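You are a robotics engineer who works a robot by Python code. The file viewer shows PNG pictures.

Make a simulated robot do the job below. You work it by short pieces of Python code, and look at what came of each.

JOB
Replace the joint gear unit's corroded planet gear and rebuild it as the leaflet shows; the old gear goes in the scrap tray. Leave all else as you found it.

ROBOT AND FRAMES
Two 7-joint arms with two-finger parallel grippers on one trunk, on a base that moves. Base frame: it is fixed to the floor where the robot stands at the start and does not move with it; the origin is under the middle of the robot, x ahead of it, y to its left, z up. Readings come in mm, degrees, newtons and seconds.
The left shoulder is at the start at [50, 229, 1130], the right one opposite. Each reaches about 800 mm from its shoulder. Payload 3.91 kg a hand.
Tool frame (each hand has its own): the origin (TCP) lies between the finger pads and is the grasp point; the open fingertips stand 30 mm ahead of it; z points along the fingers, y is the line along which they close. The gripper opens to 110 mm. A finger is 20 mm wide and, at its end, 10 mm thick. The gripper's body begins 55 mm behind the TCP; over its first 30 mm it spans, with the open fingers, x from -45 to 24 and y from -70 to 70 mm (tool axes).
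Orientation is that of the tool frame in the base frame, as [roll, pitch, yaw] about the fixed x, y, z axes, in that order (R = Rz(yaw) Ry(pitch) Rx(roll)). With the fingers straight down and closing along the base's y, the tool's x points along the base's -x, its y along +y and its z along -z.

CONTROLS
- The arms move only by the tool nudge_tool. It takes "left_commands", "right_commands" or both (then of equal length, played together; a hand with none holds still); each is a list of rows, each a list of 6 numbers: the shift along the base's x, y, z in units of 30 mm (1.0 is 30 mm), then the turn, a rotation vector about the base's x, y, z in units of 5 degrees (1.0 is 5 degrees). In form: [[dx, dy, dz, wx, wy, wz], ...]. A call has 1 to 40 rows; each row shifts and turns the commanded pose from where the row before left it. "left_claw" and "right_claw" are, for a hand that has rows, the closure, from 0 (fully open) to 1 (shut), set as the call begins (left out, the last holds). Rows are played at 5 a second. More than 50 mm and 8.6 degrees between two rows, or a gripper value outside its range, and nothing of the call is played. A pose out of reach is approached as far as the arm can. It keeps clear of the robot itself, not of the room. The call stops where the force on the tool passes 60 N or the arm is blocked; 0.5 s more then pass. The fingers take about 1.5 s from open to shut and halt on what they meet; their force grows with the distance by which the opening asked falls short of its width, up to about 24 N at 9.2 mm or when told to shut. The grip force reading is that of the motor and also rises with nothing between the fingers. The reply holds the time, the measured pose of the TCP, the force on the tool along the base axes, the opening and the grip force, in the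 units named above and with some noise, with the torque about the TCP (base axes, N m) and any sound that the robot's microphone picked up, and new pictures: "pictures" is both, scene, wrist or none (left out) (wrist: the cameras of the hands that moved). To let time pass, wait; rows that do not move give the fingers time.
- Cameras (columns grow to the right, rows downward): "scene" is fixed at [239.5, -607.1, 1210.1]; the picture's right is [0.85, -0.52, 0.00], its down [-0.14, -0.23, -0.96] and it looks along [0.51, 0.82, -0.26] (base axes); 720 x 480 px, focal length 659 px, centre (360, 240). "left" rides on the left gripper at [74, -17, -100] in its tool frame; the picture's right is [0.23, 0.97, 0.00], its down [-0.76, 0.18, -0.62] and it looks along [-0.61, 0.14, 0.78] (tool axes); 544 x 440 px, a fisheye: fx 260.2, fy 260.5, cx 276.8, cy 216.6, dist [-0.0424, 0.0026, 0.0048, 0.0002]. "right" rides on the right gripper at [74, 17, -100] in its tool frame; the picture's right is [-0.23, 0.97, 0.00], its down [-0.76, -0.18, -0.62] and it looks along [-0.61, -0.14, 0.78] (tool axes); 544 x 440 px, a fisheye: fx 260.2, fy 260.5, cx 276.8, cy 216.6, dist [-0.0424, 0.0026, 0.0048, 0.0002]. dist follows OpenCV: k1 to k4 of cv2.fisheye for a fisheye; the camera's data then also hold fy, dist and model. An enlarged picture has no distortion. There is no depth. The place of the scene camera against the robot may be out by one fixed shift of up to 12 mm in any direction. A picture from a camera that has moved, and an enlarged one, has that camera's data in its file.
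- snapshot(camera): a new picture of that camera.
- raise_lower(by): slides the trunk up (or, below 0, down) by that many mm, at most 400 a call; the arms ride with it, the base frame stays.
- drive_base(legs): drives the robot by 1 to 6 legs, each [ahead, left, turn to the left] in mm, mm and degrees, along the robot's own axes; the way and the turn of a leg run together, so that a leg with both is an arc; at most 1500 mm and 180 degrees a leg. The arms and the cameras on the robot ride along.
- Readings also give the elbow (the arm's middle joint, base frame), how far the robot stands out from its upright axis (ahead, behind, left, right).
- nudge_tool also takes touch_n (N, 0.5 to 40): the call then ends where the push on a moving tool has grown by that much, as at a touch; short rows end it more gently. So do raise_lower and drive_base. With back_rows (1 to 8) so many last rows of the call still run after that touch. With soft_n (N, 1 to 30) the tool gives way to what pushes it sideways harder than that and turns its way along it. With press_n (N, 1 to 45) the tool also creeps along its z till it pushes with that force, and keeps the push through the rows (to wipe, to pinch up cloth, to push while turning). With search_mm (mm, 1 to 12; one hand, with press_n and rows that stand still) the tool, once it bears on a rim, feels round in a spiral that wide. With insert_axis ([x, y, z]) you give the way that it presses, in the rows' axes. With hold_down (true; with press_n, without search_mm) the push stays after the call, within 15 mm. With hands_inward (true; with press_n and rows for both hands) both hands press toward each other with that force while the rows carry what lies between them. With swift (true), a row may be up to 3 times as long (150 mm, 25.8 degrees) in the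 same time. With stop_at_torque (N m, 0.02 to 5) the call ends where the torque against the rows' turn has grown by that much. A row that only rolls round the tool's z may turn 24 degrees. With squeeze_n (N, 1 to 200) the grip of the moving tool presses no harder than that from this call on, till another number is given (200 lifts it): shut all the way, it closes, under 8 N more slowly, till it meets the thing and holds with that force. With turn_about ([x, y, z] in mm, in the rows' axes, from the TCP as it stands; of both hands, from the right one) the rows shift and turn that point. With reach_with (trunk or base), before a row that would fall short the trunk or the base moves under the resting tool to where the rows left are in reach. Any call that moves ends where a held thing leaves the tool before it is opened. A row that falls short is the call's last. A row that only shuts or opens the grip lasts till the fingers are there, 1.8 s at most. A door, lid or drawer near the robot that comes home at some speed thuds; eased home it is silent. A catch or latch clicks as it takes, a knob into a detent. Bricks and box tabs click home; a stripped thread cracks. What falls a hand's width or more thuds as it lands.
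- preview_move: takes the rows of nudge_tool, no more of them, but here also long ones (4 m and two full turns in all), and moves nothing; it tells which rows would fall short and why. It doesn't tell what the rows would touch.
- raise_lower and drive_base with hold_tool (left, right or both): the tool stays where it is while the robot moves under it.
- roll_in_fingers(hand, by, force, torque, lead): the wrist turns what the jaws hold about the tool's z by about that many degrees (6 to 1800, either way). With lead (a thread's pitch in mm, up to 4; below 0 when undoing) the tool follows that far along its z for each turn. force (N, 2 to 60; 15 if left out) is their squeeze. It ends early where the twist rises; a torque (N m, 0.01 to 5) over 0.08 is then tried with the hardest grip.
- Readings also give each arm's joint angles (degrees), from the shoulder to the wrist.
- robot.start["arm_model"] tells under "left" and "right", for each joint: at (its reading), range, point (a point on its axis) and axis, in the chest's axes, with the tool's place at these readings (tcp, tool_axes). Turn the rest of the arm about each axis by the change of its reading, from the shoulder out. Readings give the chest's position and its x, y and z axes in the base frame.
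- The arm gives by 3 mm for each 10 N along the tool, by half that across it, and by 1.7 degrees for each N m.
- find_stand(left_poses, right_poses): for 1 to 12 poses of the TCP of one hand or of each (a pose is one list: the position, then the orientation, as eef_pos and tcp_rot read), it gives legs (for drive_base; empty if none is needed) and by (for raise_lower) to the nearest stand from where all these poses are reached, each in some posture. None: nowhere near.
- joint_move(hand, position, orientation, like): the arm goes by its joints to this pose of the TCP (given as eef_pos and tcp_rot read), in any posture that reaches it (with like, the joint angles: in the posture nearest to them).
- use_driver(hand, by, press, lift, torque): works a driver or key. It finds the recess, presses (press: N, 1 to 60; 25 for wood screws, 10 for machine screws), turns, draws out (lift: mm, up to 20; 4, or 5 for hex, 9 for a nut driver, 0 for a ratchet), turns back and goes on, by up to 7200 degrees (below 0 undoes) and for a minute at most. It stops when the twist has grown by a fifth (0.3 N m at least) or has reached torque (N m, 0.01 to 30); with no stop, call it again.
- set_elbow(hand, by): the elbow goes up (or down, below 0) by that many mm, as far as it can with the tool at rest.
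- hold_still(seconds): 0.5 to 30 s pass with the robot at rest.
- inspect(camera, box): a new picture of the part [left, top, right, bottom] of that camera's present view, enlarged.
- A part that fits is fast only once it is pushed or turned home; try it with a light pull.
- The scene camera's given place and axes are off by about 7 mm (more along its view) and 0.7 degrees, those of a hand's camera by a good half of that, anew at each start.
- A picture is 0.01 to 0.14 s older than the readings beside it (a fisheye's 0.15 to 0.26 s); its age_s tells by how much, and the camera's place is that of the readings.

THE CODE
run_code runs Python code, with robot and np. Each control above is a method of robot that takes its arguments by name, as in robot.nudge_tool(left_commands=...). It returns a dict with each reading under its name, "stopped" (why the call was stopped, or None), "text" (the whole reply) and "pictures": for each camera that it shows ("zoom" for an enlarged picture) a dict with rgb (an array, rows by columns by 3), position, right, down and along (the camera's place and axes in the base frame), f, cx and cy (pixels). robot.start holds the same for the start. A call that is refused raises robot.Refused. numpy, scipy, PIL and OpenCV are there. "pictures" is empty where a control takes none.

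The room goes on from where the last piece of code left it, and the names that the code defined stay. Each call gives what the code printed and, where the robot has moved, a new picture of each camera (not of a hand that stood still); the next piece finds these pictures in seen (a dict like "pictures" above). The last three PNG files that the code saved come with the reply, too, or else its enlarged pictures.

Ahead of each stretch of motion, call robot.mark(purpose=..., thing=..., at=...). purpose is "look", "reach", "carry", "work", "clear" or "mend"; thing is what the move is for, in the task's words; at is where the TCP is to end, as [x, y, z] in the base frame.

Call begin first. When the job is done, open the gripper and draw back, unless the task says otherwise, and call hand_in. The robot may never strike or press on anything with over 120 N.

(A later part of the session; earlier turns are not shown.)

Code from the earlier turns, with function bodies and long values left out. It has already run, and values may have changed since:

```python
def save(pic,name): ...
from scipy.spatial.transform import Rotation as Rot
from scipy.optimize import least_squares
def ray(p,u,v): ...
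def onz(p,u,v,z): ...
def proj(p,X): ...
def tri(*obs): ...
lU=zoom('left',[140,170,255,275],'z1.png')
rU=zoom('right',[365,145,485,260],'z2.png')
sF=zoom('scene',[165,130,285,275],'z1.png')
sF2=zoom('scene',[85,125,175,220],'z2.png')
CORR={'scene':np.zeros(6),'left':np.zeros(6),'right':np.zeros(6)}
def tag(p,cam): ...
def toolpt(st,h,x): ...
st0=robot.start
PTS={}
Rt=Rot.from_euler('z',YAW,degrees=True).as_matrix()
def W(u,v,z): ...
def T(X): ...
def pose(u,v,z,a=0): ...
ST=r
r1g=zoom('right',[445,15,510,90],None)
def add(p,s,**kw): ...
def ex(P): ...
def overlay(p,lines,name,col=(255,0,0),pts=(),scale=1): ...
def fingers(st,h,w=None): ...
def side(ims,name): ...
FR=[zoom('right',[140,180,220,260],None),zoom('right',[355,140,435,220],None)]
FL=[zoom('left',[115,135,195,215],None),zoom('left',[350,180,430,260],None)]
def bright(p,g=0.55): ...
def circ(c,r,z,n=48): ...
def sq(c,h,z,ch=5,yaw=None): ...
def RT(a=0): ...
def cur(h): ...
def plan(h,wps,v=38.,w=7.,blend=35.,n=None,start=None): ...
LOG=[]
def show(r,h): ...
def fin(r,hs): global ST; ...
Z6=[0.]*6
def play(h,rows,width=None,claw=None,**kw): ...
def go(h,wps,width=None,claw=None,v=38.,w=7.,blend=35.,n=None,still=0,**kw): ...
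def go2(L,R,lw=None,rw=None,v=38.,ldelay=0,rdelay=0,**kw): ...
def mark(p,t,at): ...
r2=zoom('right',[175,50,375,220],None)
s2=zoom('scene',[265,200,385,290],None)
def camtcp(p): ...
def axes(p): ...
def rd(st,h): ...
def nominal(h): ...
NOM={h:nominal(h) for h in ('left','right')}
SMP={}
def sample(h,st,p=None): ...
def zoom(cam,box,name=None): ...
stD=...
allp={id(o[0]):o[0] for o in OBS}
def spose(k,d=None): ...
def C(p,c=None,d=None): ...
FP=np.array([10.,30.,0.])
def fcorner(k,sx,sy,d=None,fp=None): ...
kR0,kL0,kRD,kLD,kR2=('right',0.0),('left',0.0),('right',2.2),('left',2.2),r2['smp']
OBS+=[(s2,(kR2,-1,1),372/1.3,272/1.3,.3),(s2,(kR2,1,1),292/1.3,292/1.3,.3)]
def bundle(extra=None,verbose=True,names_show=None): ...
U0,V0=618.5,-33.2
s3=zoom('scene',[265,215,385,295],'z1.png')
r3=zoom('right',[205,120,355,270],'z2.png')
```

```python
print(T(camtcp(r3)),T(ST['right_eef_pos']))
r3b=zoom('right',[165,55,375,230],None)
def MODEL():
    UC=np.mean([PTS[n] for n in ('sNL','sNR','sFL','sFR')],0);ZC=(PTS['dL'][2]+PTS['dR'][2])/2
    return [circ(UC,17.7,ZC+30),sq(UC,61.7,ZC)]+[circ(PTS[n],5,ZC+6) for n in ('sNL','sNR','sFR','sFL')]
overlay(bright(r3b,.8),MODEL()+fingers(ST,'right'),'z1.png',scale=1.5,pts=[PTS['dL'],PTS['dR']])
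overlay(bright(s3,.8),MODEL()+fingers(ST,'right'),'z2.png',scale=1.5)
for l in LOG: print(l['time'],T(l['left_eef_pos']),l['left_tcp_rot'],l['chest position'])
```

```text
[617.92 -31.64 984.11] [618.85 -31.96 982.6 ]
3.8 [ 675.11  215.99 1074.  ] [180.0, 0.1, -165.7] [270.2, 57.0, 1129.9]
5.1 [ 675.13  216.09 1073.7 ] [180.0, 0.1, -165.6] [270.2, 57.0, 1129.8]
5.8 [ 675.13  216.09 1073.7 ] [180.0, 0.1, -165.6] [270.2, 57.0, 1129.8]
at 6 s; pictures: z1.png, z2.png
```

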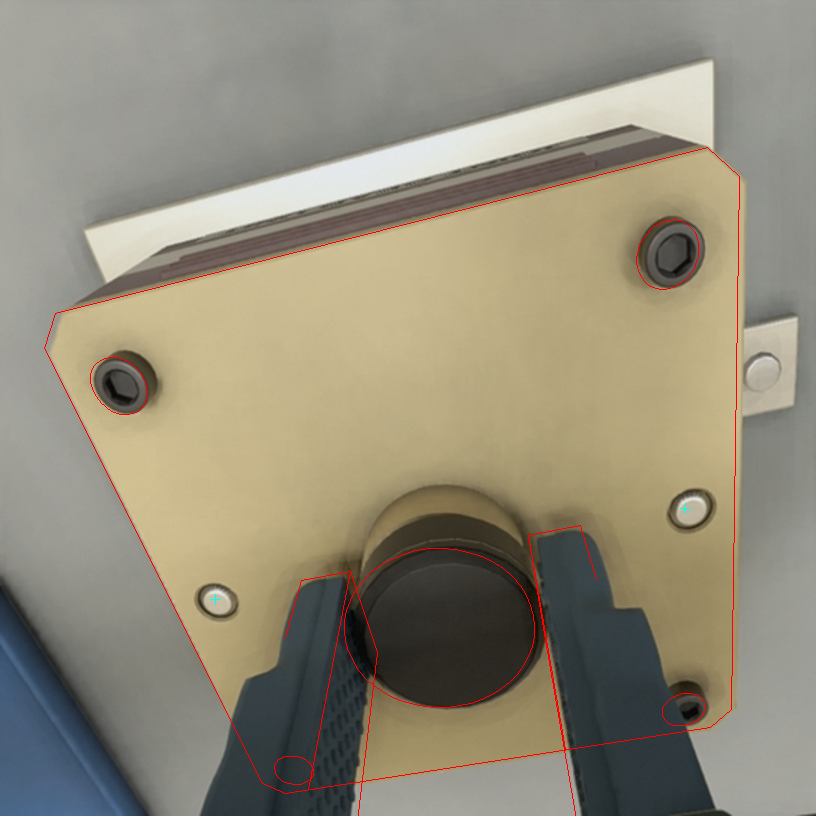

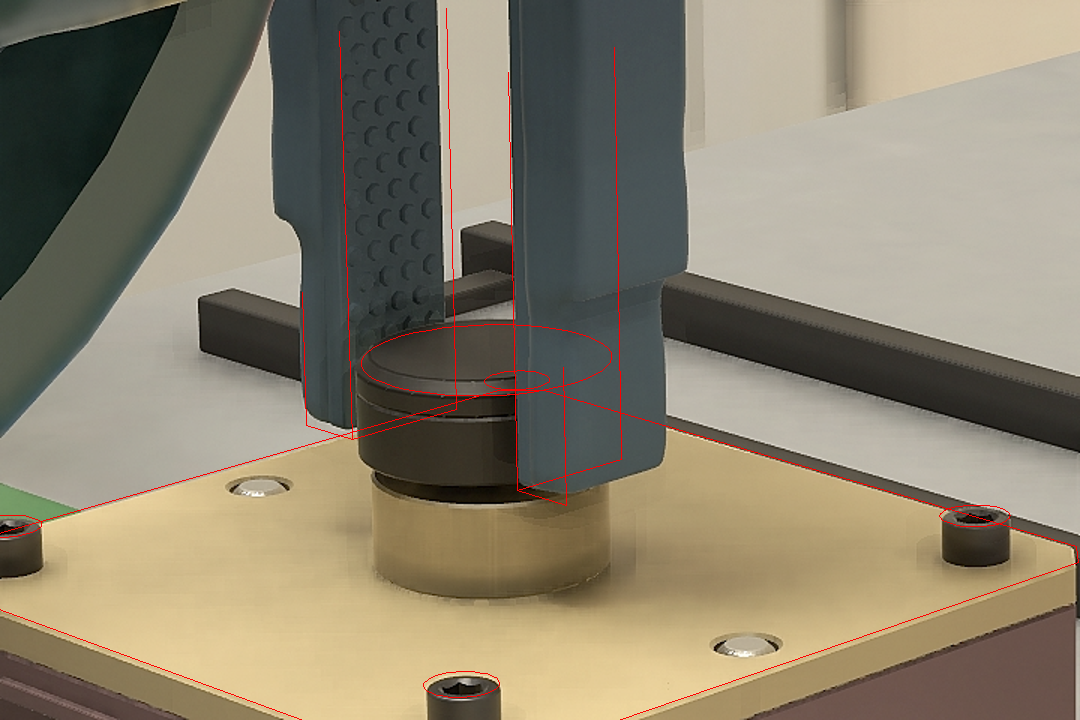

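```python
def add(p,s,k=1.,**kw):
    for n,uv in kw.items(): OBS.append((p,n,uv[0]/k,uv[1]/k,s))
add(r3b,.25,1.5,sNL=(674,256),sNR=(121,386),dL=(691,510),dR=(216,601),bL=(763,371),sFL=(689,710))
k3=r3b['smp']
OBS+=[(s3,(k3,1,1),346/1.5,430/1.5,.4),(s3,(k3,1,-1),517/1.5,487/1.5,.4)]
for s in SMP.values(): s['s']=.6
OBS=[o for o in OBS if o[1]!='knob']
bundle(ex,names_show=('sNL','sNR','sFL','sFR','dL','dR','h1','h4'))
KNOB_GRIP=dict(read=T(ST['right_eef_pos']),k=k3)
P,R=cur('right')
mark('work','knob',P+[0,0,24])
play('right',[[0,0,.1,0,0,0]]*8,touch_n=30)
s4=zoom('scene',[265,205,385,285],'z1.png')
```

```text
res right ('right', 3.8) dR [-0.35  0.45]
  res scene None (('right', 3.8), -1, 1) [ 0.04 -0.74]
  res scene None (('right', 3.8), 1, 1) [ 0.   -0.66]
dL [618.33  18.56 935.96] [0.42 0.35 1.05]
dR [618.39 -85.25 935.9 ] [0.44 0.4  1.06]
h1 [573.47 146.52 895.81] [0.48 0.46 1.1 ]
h4 [573.26 266.81 895.81] [0.57 0.68 1.12]
sFL [667.52  15.65 941.7 ] [0.46 0.38 1.05]
sFR [667.22 -82.3  941.64] [0.49 0.44 1.06]
sNL [569.46  15.38 941.79] [0.41 0.35 1.04]
sNR [569.52 -82.14 941.66] [0.42 0.4  1.05]
scene [-6.15  2.52  4.3  -0.02 -0.5   0.49] [1.33 1.54 1.64 0.09 0.09 0.09]
left [-0.9   0.45  6.13  0.32 -0.3  -0.09] [0.38 0.69 0.89 0.13 0.12 0.1 ]
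right [-1.62 -1.93 -7.58 -0.42 -0.04 -0.62] [0.36 0.7  0.89 0.13 0.11 0.08]
FP [ 9.91 29.88  1.15] [0.1  0.94 0.19]
('left', 0.0) [ 0.24  0.09  0.42  0.02 -0.05 -0.  ] [ 442.54  118.71 1072.39]
('left', 2.2) [-0.82 -0.37  0.28 -0.05  0.05  0.  ] [ 674.07  215.6  1072.84]
('right', 0.0) [-0.2   0.49  0.02  0.01  0.02 -0.01] [ 370.88 -190.19 1090.35]
('right', 2.2) [-0.13  0.07  0.04  0.    0.    0.01] [ 681.05 -101.04 1090.71]
('right', 3.8) [ 0.72  0.16 -0.36  0.   -0.01  0.02] [ 621.77  -32.7  1009.23]
('right', 5.8) [ 0.18 -0.47 -0.38 -0.03 -0.03 -0.01] [618.45 -32.35 982.97]
R t=7.7 uvz=[ 617.76  -33.44 1007.8 ] yaw=0.3 lean=[-0.2  0.2] F=[ 0.22 -0.36 -3.  ] M=[-0.01  0.    0.02] w=35.1 g=23.8 stop=None
   > right joints allow a turn about the tool's z of: [310.0, -80.0]
at 8 s; pictures: scene, right, z1.png
```

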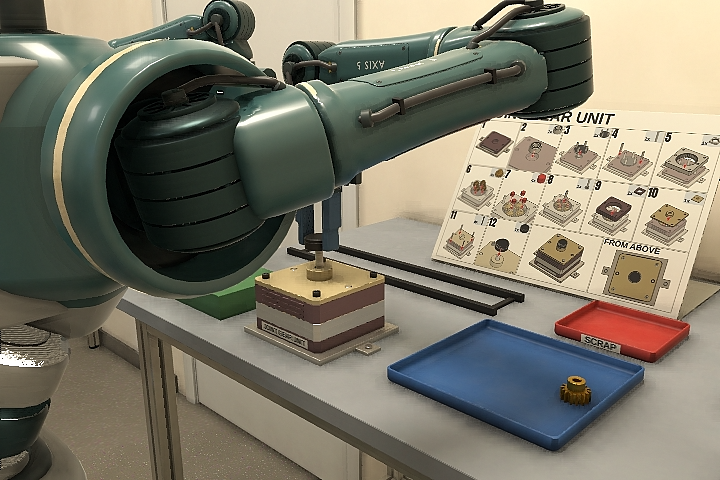

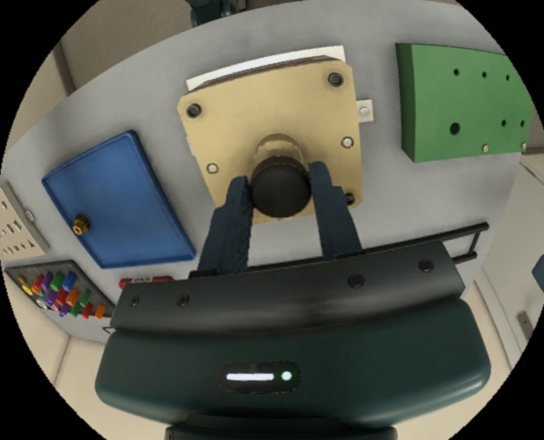

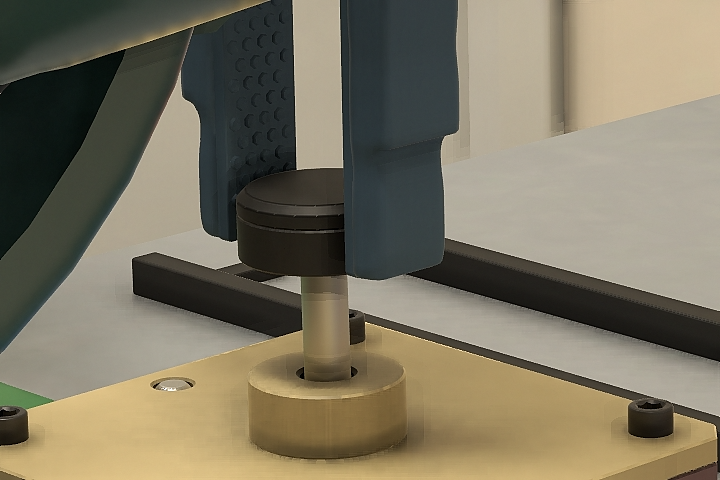

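```python
P,R=cur('right')
mark('work','knob',P+[0,0,20])
play('right',[[0,0,2/30,0,0,0]]*10,touch_n=30)
s4=zoom('scene',[265,195,385,275],'z1.png')
```

```text
R t=10.0 uvz=[ 616.59  -31.5  1027.6 ] yaw=0.3 lean=[-0.2  0.1] F=[-0.87 -1.02  0.1 ] M=[ 0.    0.02 -0.03] w=35.1 g=23.7 stop=None
   > right joints allow a turn about the tool's z of: [310.0, -80.0]
   > heard: pop
at 10 s; pictures: scene, right, z1.png
```

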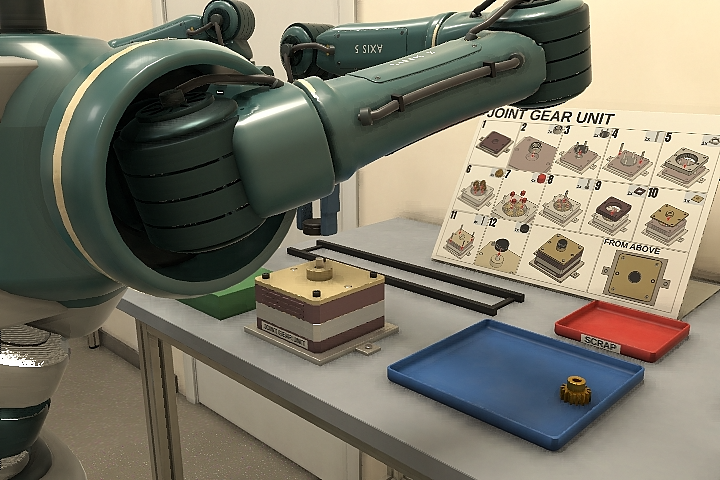

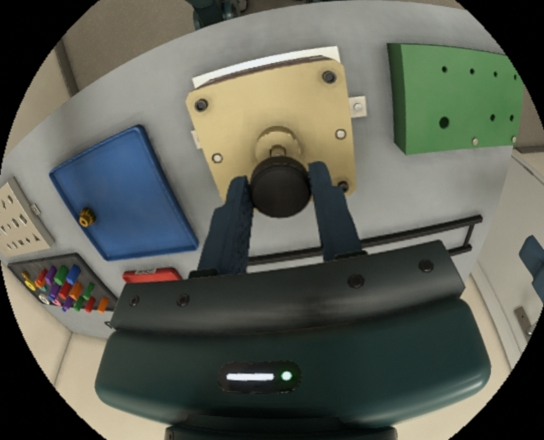

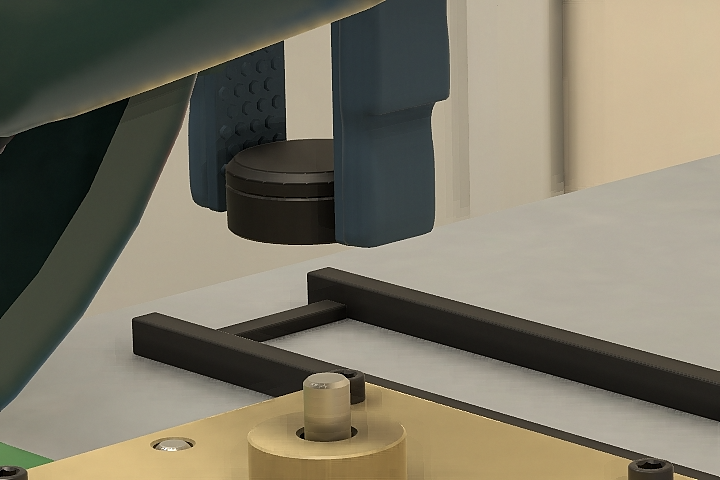

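```python
sShaft=zoom('scene',[270,240,390,320])
KN=(655,-255)
mark('carry','knob',W(*KN,893))
S=T(PTS['sNL'])
a=plan('left',[(W(S[0]+10,S[1]+15,1025),RT()),(W(S[0],S[1],985),RT())]);b=plan('right',[(W(640,-200,1022),RT()),(W(*KN,960),RT()),(W(*KN,903),RT())])
n=max(len(a),len(b));a=[Z6]*(n-len(a))+a;b=b+[Z6]*(n-len(b))
print(robot.preview_move(left_commands=a,right_commands=b)['text'])
fin(robot.nudge_tool(left_commands=a,right_commands=b,left_claw=1-24/110),['left','right'])
play('right',[[0,0,-2/30,0,0,0]]*9,touch_n=3)
zoom('scene',[420,320,540,400],'z1.png');
```

```text
every row is in reach
L t=12.7 uvz=[569.34  14.6  982.7 ] yaw=0.0 lean=[-0.2 -0.1] F=[-0.8   0.51 -0.3 ] M=[-0.    0.03 -0.01] w=23.6 g=0.1 stop=None
R t=12.7 uvz=[ 660.88 -257.32  902.4 ] yaw=-0.1 lean=[ 0.2 -0.1] F=[ 0.24  0.56 -0.1 ] M=[0. 0. 0.] w=35.1 g=24.3 stop=None
   > left joints allow a turn about the tool's z of: [90.0, -300.0]
   > right joints allow a turn about the tool's z of: [290.0, -50.0]
R t=14.3 uvz=[ 657.17 -254.85  895.4 ] yaw=-0.1 lean=[ 0.2 -0.1] F=[-0.17  0.15  0.1 ] M=[-0.01  0.    0.01] w=35.1 g=24.3 stop=stopped in row 6 (right hand): the force on the tool changed by as much as was asked; the commanded pose now lies on the row's line, as far along as the tool got
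   > right joints allow a turn about the tool's z of: [290.0, -50.0]
   > stopped in row 6 (right hand): the force on the tool changed by as much as was asked; the commanded pose now lies on the row's line, as far along as the tool got
at 14 s; pictures: scene, right, left, z1.png
```

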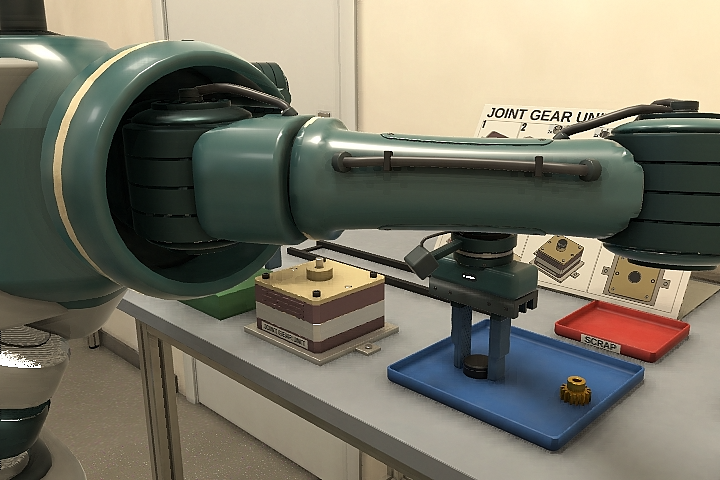

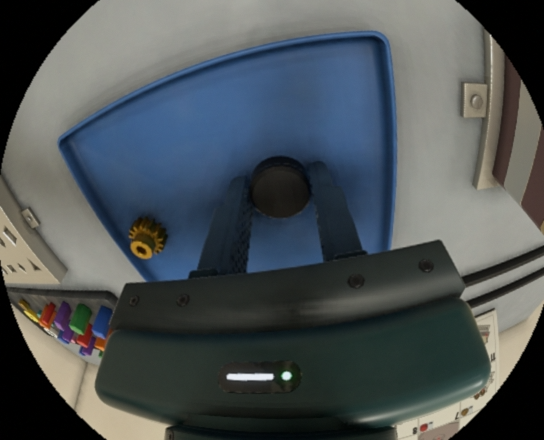

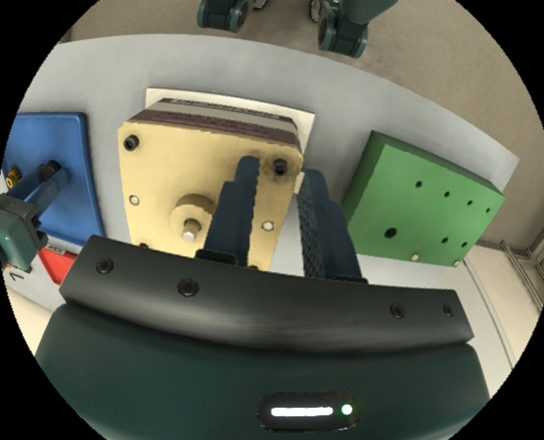

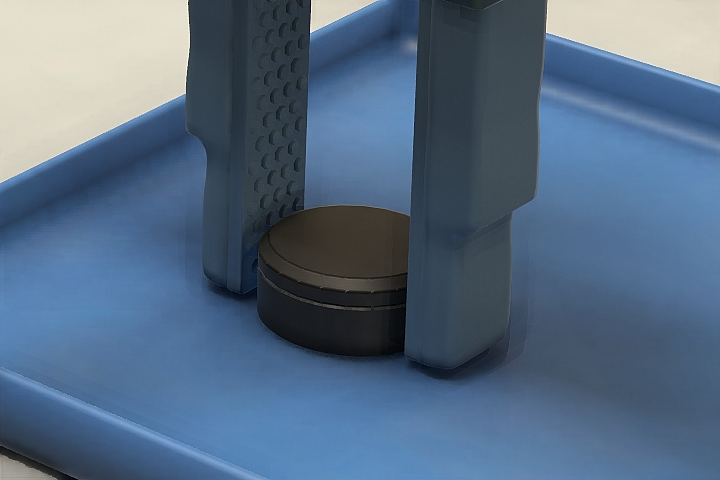

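```python
KNOB_PLACE=T(ST['right_eef_pos'])
rGear=zoom('right',[115,200,180,275])
sKnob=zoom('scene',[420,320,540,400])
mark('clear','knob',cur('right')[0]+[0,0,115])
play('right',[Z6],width=54)
fin(robot.raise_lower(by=115,hold_tool='left'),['left','right'])
print(ST['left_joint angles'],ST['right_joint angles'],ST['chest position'])
l5=zoom('left',[110,90,320,290])
s5=zoom('scene',[230,225,350,305])
overlay(bright(l5,.8),MODEL()+fingers(ST,'left'),'z1.png',scale=1.5,pts=[PTS['dL'],PTS['dR']])
overlay(bright(s5,.8),MODEL()+fingers(ST,'left'),'z2.png',scale=1.5)
save(rGear,'z3.png')
```

```text
R t=14.9 uvz=[ 657.19 -254.76  895.3 ] yaw=-0.1 lean=[ 0.2 -0.1] F=[-0.02  0.32 -0.3 ] M=[ 0.01 -0.02 -0.03] w=54.1 g=0.0 stop=None
   > left_mean force: [0.38, -0.24, 0.16]
   > right_mean force: [-0.17, -0.18, 0.18]
   > right joints allow a turn about the tool's z of: [290.0, -50.0]
L t=17.4 uvz=[569.17  14.33 982.5 ] yaw=0.0 lean=[-0.2 -0.2] F=[-0.05 -0.19  0.1 ] M=[ 0.03 -0.01  0.  ] w=23.6 g=0.1 stop=None
R t=17.4 uvz=[ 657.07 -255.65 1010.4 ] yaw=-0.1 lean=[ 0.1 -0.1] F=[0.44 0.1  0.  ] M=[ 0.01 -0.    0.02] w=54.1 g=0.0 stop=None
[85.1, 19.8, -100.1, 122.9, -100.2, 82.6, -76.2] [91.2, 62.3, -100.2, 121.6, -94.5, 81.9, -119.9] [269.2, 56.8, 1245.0]
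at 17 s; pictures: scene, right, z1.png, z2.png, z3.png
```

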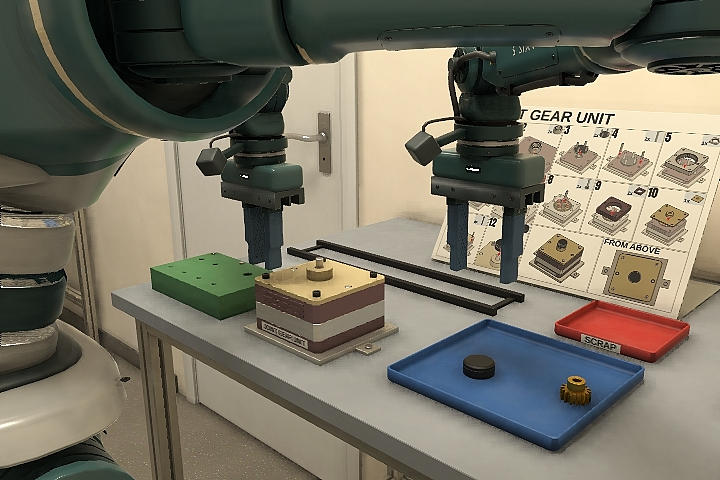

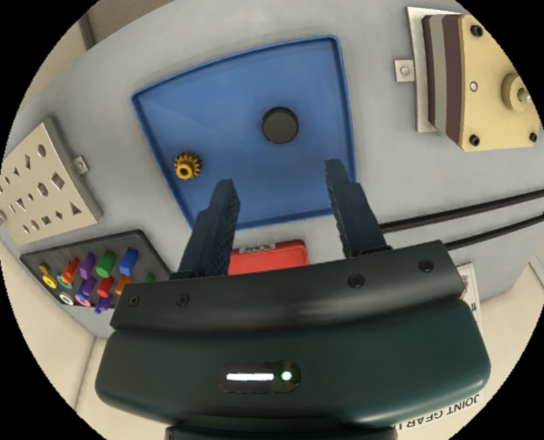

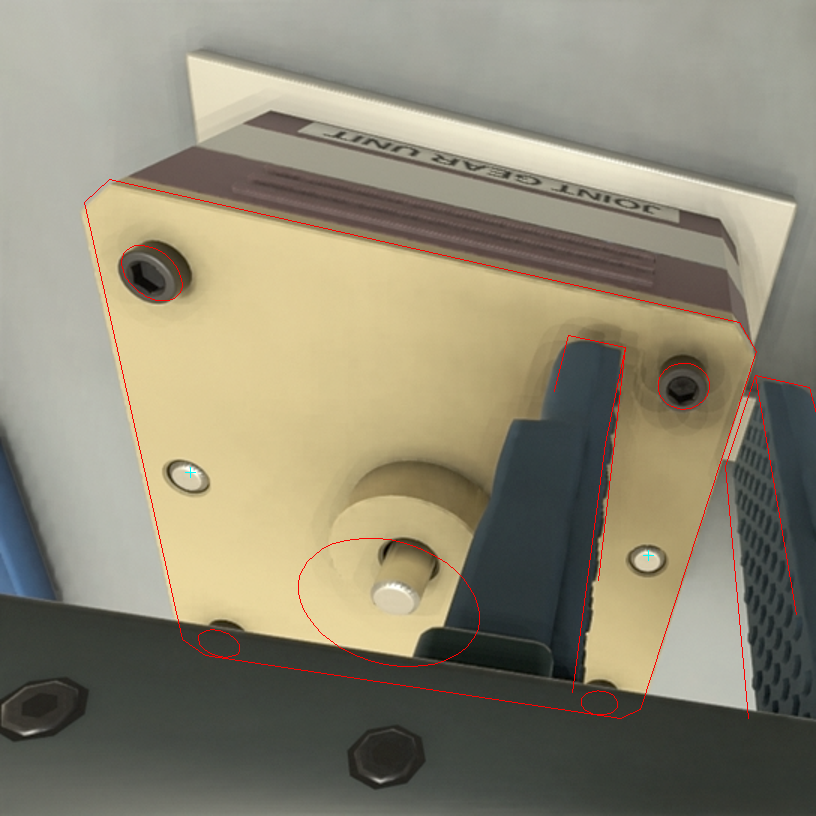

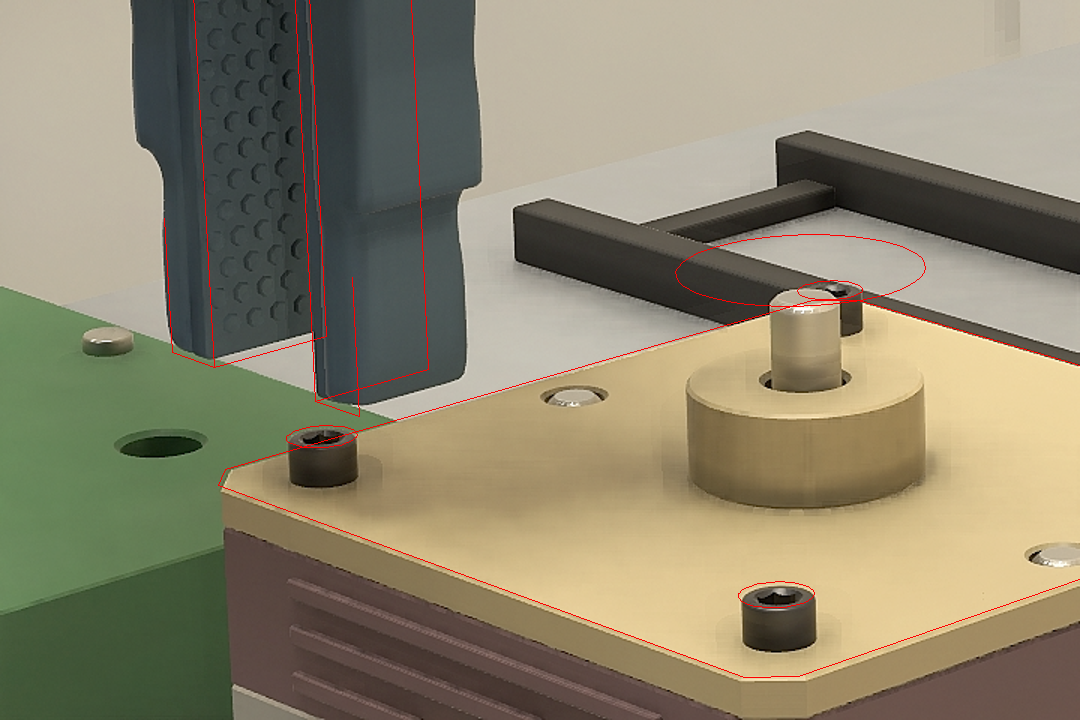

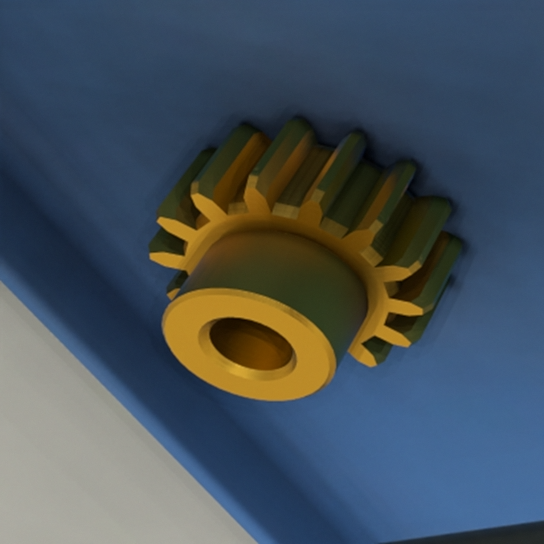

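```python
add(l5,.25,1.5,sNL=(683,389),sNR=(146,278),dL=(647,560),dR=(187,477))
k5=l5['smp'];SMP[k5]['s']=.5
OBS+=[(s5,(k5,1,1),208/1.5,360/1.5,.4),(s5,(k5,1,-1),316/1.5,396/1.5,.4),(l5,(k5,1,-1),621/1.5,346/1.5,.4),(l5,(k5,1,1),764/1.5,379/1.5,.4)]
add(s5,.25,1.5,sNL=(322,438),sNR=(778,597),dL=(574,397))
bundle(ex,names_show=('sNL','sNR','sFL','sFR','dL','dR','h1','h4'))
S=T(PTS['sNL']);me=T(spose(k5)[0]);print(S,me)
mark('reach','screw',W(S[0],S[1],966))
d=W(S[0]-me[0],S[1]-me[1],0)
rows=[[d[0]/60,d[1]/60,-4/30,0,0,0]]*2+[[0,0,-3/30,0,0,0]]*2+[[0,0,-1/30,0,0,0]]*7
play('left',rows,touch_n=2)
s6=zoom('scene',[230,225,350,305],'z1.png');l6=zoom('left',[230,130,330,230],'z2.png')
```

```text
res right ('right', 3.8) sNR [-0.49  0.14]
  res right ('right', 3.8) dR [-0.34  0.46]
  res scene None (('right', 3.8), -1, 1) [ 0.   -0.83]
  res scene None (('right', 3.8), 1, 1) [ 0.03 -0.77]
dL [618.72  18.6  935.71] [0.36 0.32 1.03]
dR [618.77 -85.29 935.7 ] [0.4  0.35 1.04]
h1 [573.78 146.52 895.61] [0.44 0.44 1.08]
h4 [573.56 266.79 895.61] [0.54 0.66 1.11]
sFL [667.88  15.68 941.49] [0.41 0.36 1.04]
sFR [667.64 -82.27 941.41] [0.45 0.41 1.04]
sNL [569.78  15.44 941.54] [0.34 0.31 1.02]
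sNR [569.88 -82.29 941.5 ] [0.36 0.35 1.02]
scene [-6.41  2.69  3.72 -0.01 -0.47  0.47] [1.31 1.52 1.61 0.09 0.09 0.09]
left [-1.01  0.21  6.82  0.3  -0.25 -0.05] [0.34 0.68 0.85 0.13 0.11 0.09]
right [-1.63 -1.93 -7.39 -0.44 -0.03 -0.62] [0.35 0.7  0.86 0.12 0.1  0.08]
FP [ 9.87 29.85  0.98] [0.09 0.95 0.16]
('left', 0.0) [ 0.3  -0.03  0.47  0.   -0.09  0.01] [ 442.57  118.59 1072.44]
('left', 2.2) [-0.76 -0.51  0.71 -0.08  0.05  0.02] [ 674.1   215.45 1073.27]
('left', 17.4) [-0.3   0.09 -0.25  0.04  0.05 -0.03] [568.86  14.88 982.34]
('right', 0.0) [-0.25  0.53 -0.07  0.    0.01 -0.03] [ 370.84 -190.13 1090.26]
('right', 2.2) [0.03 0.08 0.1  0.01 0.   0.01] [ 681.21 -101.07 1090.77]
('right', 3.8) [ 0.86  0.2  -0.35 -0.   -0.01  0.02] [ 621.92  -32.7  1009.24]
('right', 5.8) [ 0.33 -0.45 -0.41 -0.03 -0.02 -0.  ] [618.6  -32.36 982.94]
[569.78  15.44 941.54] [568.86  14.88 982.34]
L t=19.7 uvz=[569.29  14.82 966.  ] yaw=0.0 lean=[-0.2 -0.1] F=[ 0.68 -0.17 -0.2 ] M=[0.   0.02 0.01] w=23.7 g=0.6 stop=stopped in row 9 (left hand): the force on the tool changed by as much as was asked; the commanded pose now lies on the row's line, as far along as the tool got
   > left joints allow a turn about the tool's z of: [90.0, -260.0]
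   > stopped in row 9 (left hand): the force on the tool changed by as much as was asked; the commanded pose now lies on the row's line, as far along as the tool got
at 20 s; pictures: scene, left, z1.png, z2.png
```

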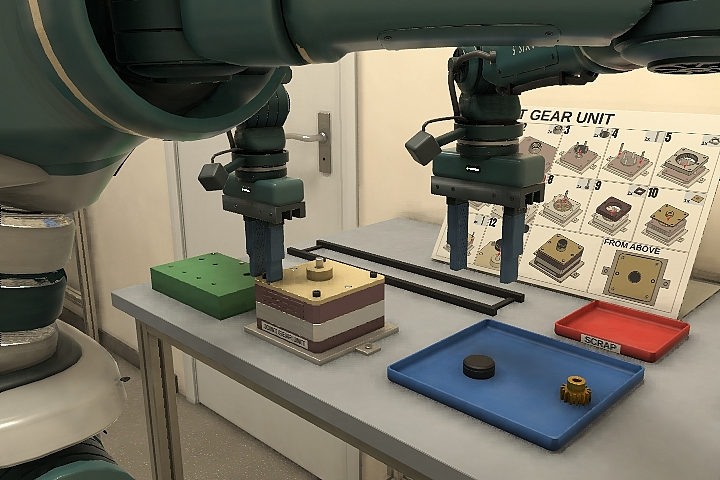

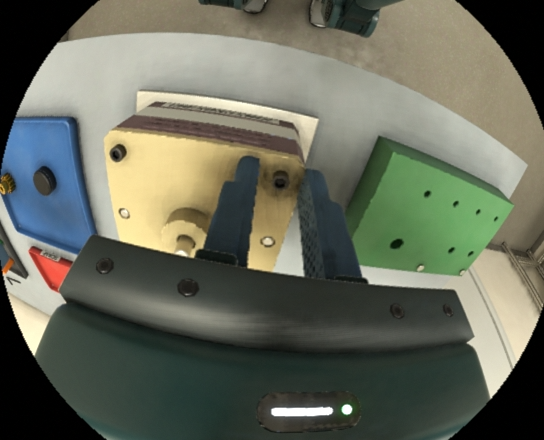

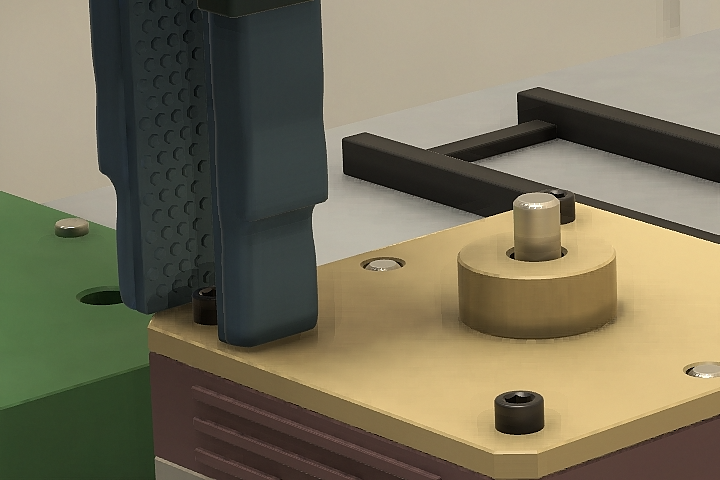

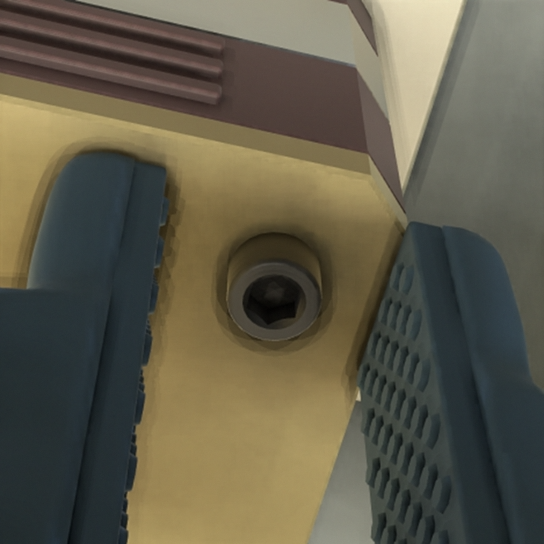

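```python
def toolray(p,u,v):
    q=C(p);P,R=spose(p['smp']);o,d=ray(q,u,v);return R.T@(o-P),R.T@d
def intool(p,u,v,z):
    o,d=toolray(p,u,v);return o+d*(z-o[2])/d[2]
e=intool(l6,274,301,24);print('screw in tool',e)
P,R=cur('left');d=R.apply([e[0],e[1],0])
ZTOUCH=966.0
mark('work','screw',P+[0,0,5])
play('left',[[d[0]/30,d[1]/30,.7/30,0,0,0]],width=18)
r=fin(robot.roll_in_fingers(hand='left',by=-1800,force=24,torque=0.3,lead=-1.0),['left'])
s6=zoom('scene',[230,225,350,305],'z1.png');l6=zoom('left',[230,130,330,230],'z2.png')
```

```text
screw in tool [ 0.46  0.46 24.  ]
L t=20.2 uvz=[567.43  14.77 966.2 ] yaw=0.0 lean=[-0.2 -0.1] F=[ 0.15 -0.24 -0.2 ] M=[-0.02  0.   -0.01] w=18.0 g=0.1 stop=None
   > left joints allow a turn about the tool's z of: [90.0, -260.0]
L t=88.6 uvz=[570.51  16.37 969.6 ] yaw=-119.5 lean=[ 0.57 -0.21] F=[ 0.61 -0.87 -0.5 ] M=[ 0.02 -0.    0.  ] w=15.6 g=0.1 stop=None
   > left_mean force: [0.18, 0.06, -0.12]
   > right_mean force: [0.03, 0.18, 0.19]
   > fingers rolled: -1140.0
   > strokes: 7
at 89 s; pictures: scene, left, z1.png, z2.png
```

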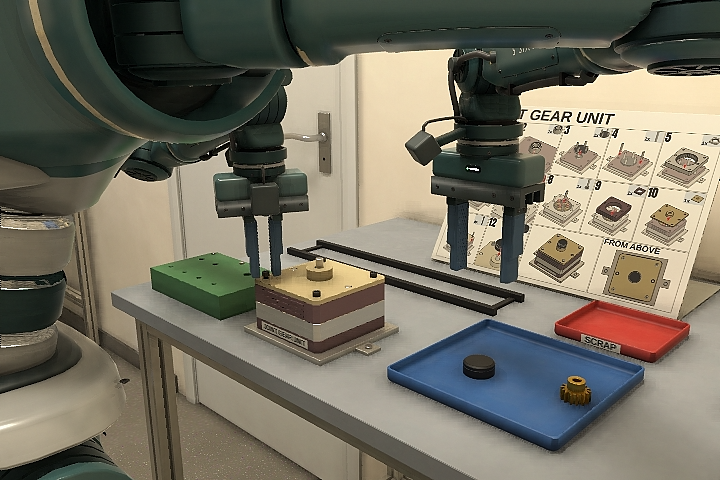

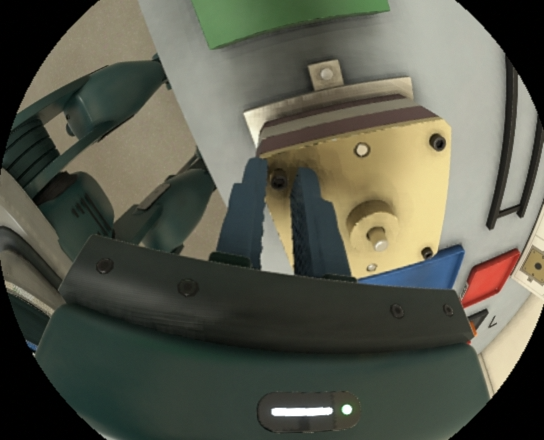

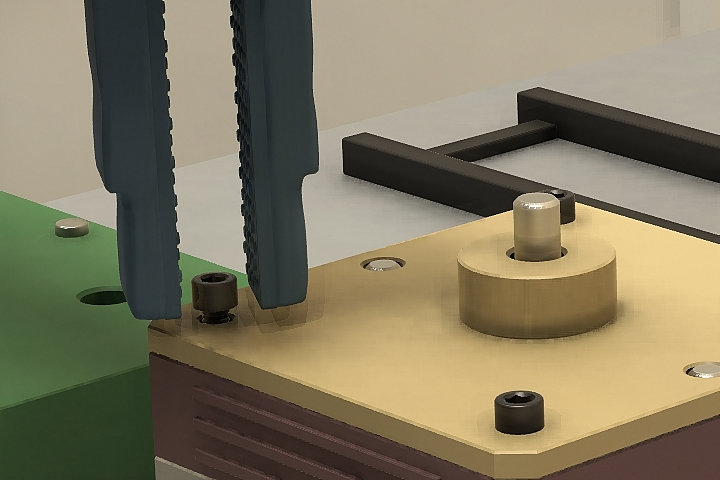

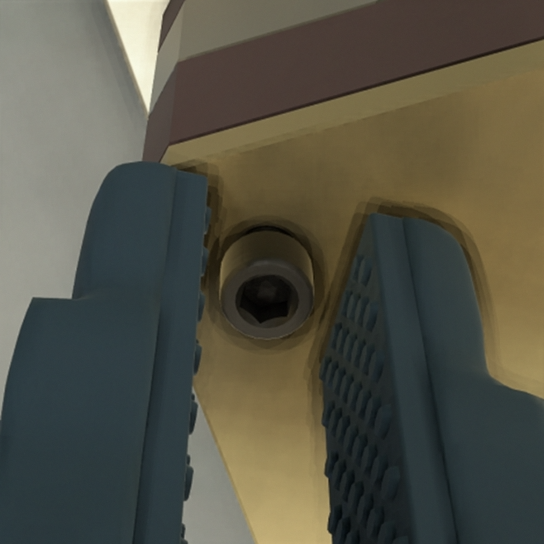

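```python
print(ST['text'])
r=fin(robot.roll_in_fingers(hand='left',by=-1800,force=24,lead=-1.0),['left'])
print(ST['left_joint angles'])
s6=zoom('scene',[230,215,350,295],'z1.png');l6=zoom('left',[230,130,330,230],'z2.png')
```

```text
time: 88.6
left_eef_pos: [549.6, 153.9, 969.6]
left_tcp_rot: [179.4, -0.1, 74.5]
left_wrist_force: [0.8, -0.7, -0.5]
left_mean force: [0.18, 0.06, -0.12]
left_wrist_torque: [0.02, 0.0, 0.0]
left_width: 15.6
left_finger_force: 0.1
left_joint angles: [55.5, 19.1, -76.0, 122.7, -118.2, 107.7, 155.0]
left_elbow: [481.7, 432.7, 1075.9]
right_eef_pos: [699.6, -89.2, 1010.6]
right_tcp_rot: [-179.9, 0.2, -166.1]
right_wrist_force: [-0.1, -0.5, 0.0]
right_mean force: [0.03, 0.18, 0.19]
right_wrist_torque: [-0.01, 0.01, -0.03]
right_width: 54.1
right_finger_force: 0.0
right_joint angles: [91.4, 62.4, -100.0, 121.7, -94.3, 82.2, -119.9]
right_elbow: [599.0, -368.9, 1244.6]
trunk travel left (down, up): [-463.0, 40.0]
robot x, y, heading: [269.3, 52.3, 14.4]
stands out: [426.0, 295.0, 373.0, 558.0]
chest position: [270.3, 58.0, 1241.9]
chest axes: [[0.9686, 0.2488, 0.0], [-0.2488, 0.9686, 0.0], [0.0, 0.0, 1.0]]
fingers rolled: -1140.0
strokes: 7
L t=127.6 uvz=[568.35  15.57 976.4 ] yaw=-119.2 lean=[0.54 0.15] F=[-0.48 -0.7   0.2 ] M=[ 0.02 -0.01  0.01] w=8.5 g=24.2 stop=it has come off its thread and is still held
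   > fingers rolled: -540.0
   > strokes: 4
   > stopped: it has come off its thread and is still held
[60.7, 19.7, -79.8, 122.8, -114.3, 104.3, 157.9]
at 128 s; pictures: scene, left, z1.png, z2.png
```

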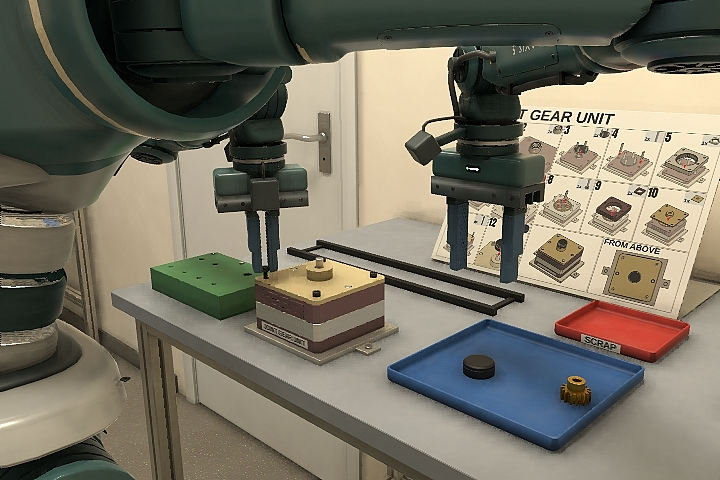

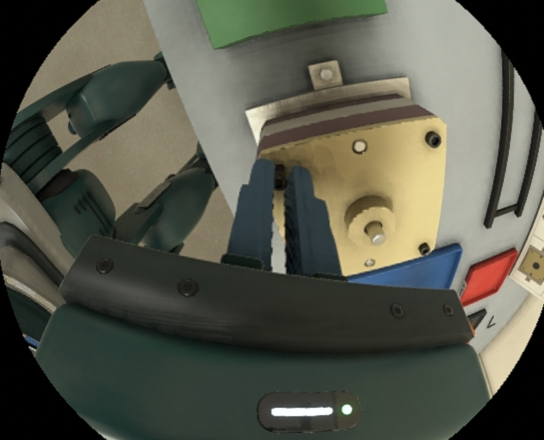

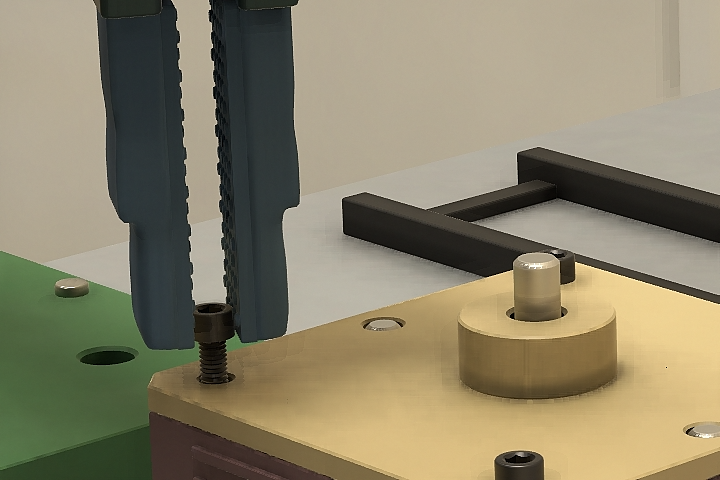

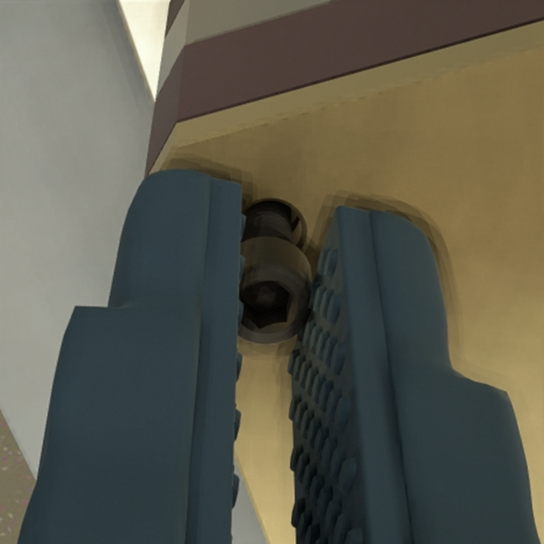

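```python
def yawof(h):
    xa=Rt.T@cur(h)[1].as_matrix()[:,0];return np.degrees(np.arctan2(-xa[1],-xa[0]))
H={i:T(PTS['h%d'%i]) for i in (1,2,3,4)};print(H)
P,R=cur('left');a=yawof('left')
mark('carry','screw',W(H[1][0],H[1][1],955))
rows=plan('left',[(P+[0,0,85],None),(W(H[1][0],H[1][1]-10,1055),RT(a)),(W(H[1][0],H[1][1],1004),RT(a))],v=22,blend=20)
print(robot.preview_move(left_commands=rows)['text'],len(rows))
play('left',rows+[Z6]*2)
s6=zoom('scene',[165,185,300,275],'z1.png');l6=zoom('left',[235,100,335,200],'z2.png')
```

```text
{1: array([573.78, 146.52, 895.61]), 2: array([573.76, 186.66, 895.65]), 3: array([573.6 , 226.68, 895.56]), 4: array([573.56, 266.79, 895.61])}
every row is in reach 14
L t=130.9 uvz=[ 575.13  148.17 1001.5 ] yaw=-119.2 lean=[-0.14 -0.04] F=[ 0.51 -0.44  0.8 ] M=[0.04 0.   0.  ] w=8.5 g=23.4 stop=None
   > left_mean force: [0.35, -0.05, -0.08]
   > right_mean force: [0.07, 0.55, 0.32]
   > left joints allow a turn about the tool's z of: [320.0, -30.0]
at 131 s; pictures: scene, left, z1.png, z2.png
```

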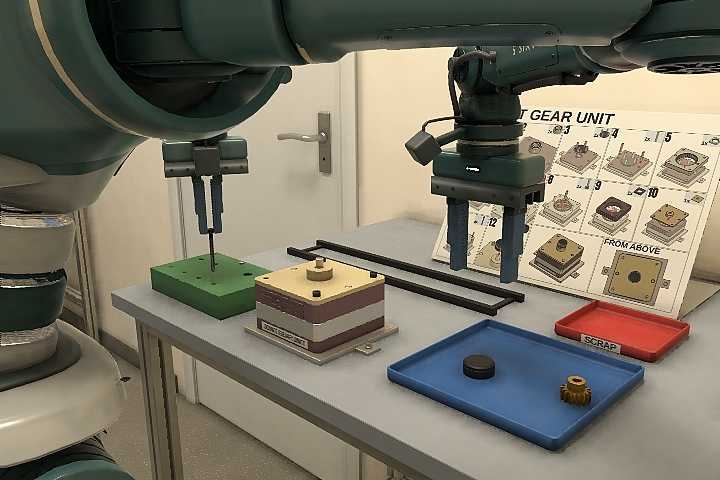

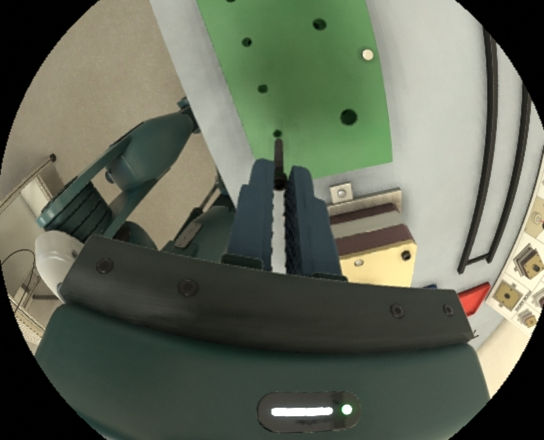

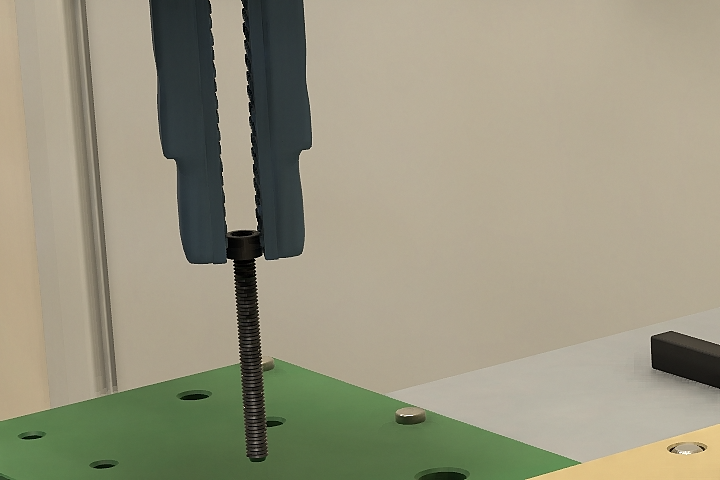

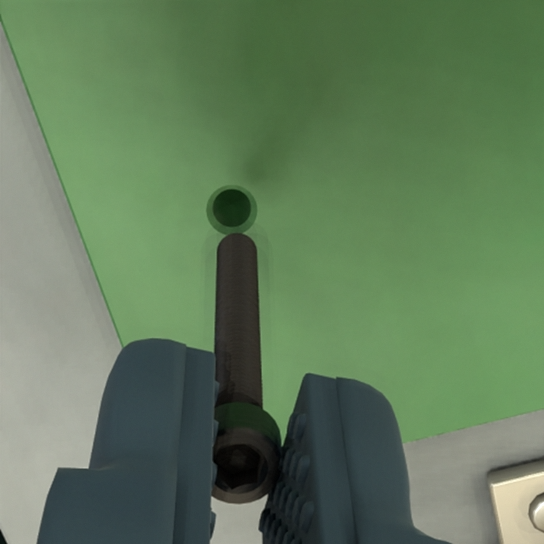

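```python
def shifted(p,uv,X):
    """camera of picture p, moved so that pixel uv sees the known point X"""
    q=C(p);o,d=ray(q,*uv);t=(X-o)@d;q['position']=o+(X-(o+t*d));return q,X-(o+t*d)
q,sh=shifted(l6,(232,210),PTS['h1']);print('shift',T(sh))
tip,res=tri((q,237.5,251),(C(s6),257,459.5));print('tip',T(tip),res,'hole',H[1])
head,res=tri((q,245,462),(C(s6),244.5,235));print('head',T(head),res, 'len',np.linalg.norm(head-tip))
print(T(spose(l6['smp'])[0]))
s7=zoom('scene',[165,225,285,305]);overlay(s7,[circ(PTS['h1'],4.2,PTS['h1'][2]),circ(tip,3,tip[2])],'z1.png',scale=1.5)
```

```text
shift [ 0.6  -0.2   0.01]
tip [574.71 147.13 914.57] [0.14, 0.14] hole [573.78 146.52 895.61]
head [575.96 147.81 976.69] [0.13, 0.13] len 62.13650675402997
[ 574.77  148.01 1001.01]
at 131 s; pictures: z1.png
```

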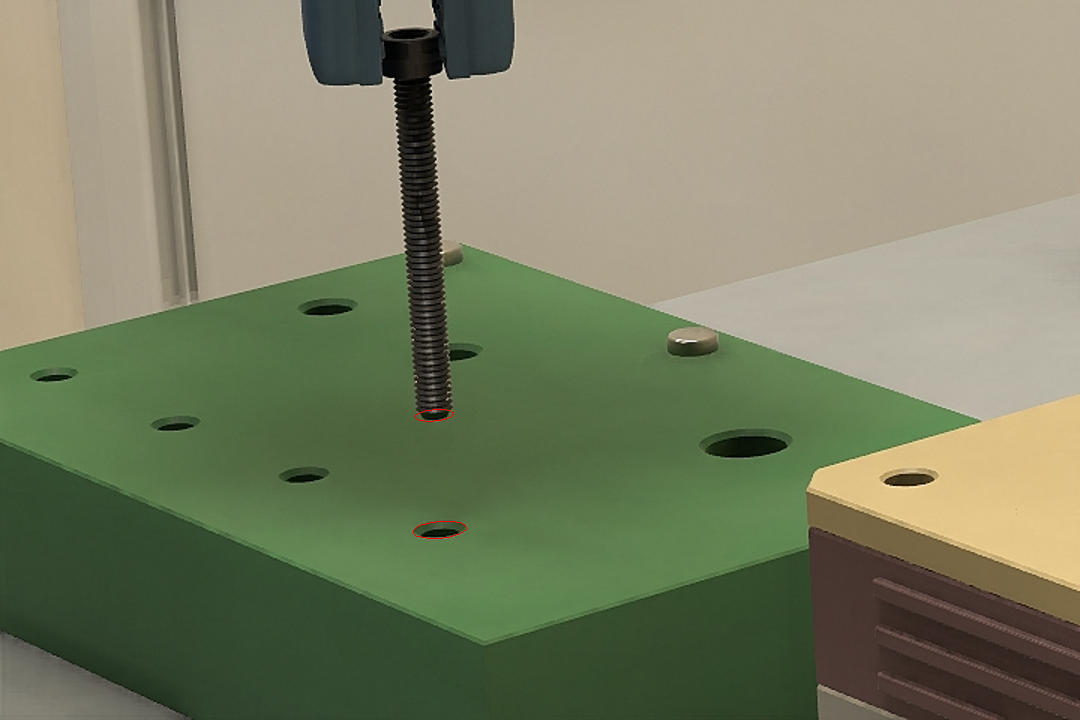

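```python
def rowsT(*steps):
    """steps: (du,dv,dz,n): that shift in table axes, split in n rows"""
    out=[]
    for du,dv,dz,n in steps:
        d=W(du,dv,dz)/n/30;out+=[[float(d[0]),float(d[1]),float(d[2]),0,0,0]]*n
    return out
play('left',rowsT((-.9,-.6,-15,3),(0,0,-8,4),(-.5,-.3,-24,6),(0,0,-8,4)),touch_n=4)
s7=zoom('scene',[165,225,285,305],'z1.png')
```

```text
L t=135.1 uvz=[572.05 144.5  951.5 ] yaw=-119.2 lean=[-0.14 -0.04] F=[0.39 0.32 1.  ] M=[0.04 0.02 0.  ] w=8.5 g=24.2 stop=stopped in row 17 (left hand): the force on the tool changed by as much as was asked; the commanded pose now lies on the row's line, as far along as the tool got
   > left joints allow a turn about the tool's z of: [330.0, -30.0]
   > stopped in row 17 (left hand): the force on the tool changed by as much as was asked; the commanded pose now lies on the row's line, as far along as the tool got
at 135 s; pictures: scene, left, z1.png
```

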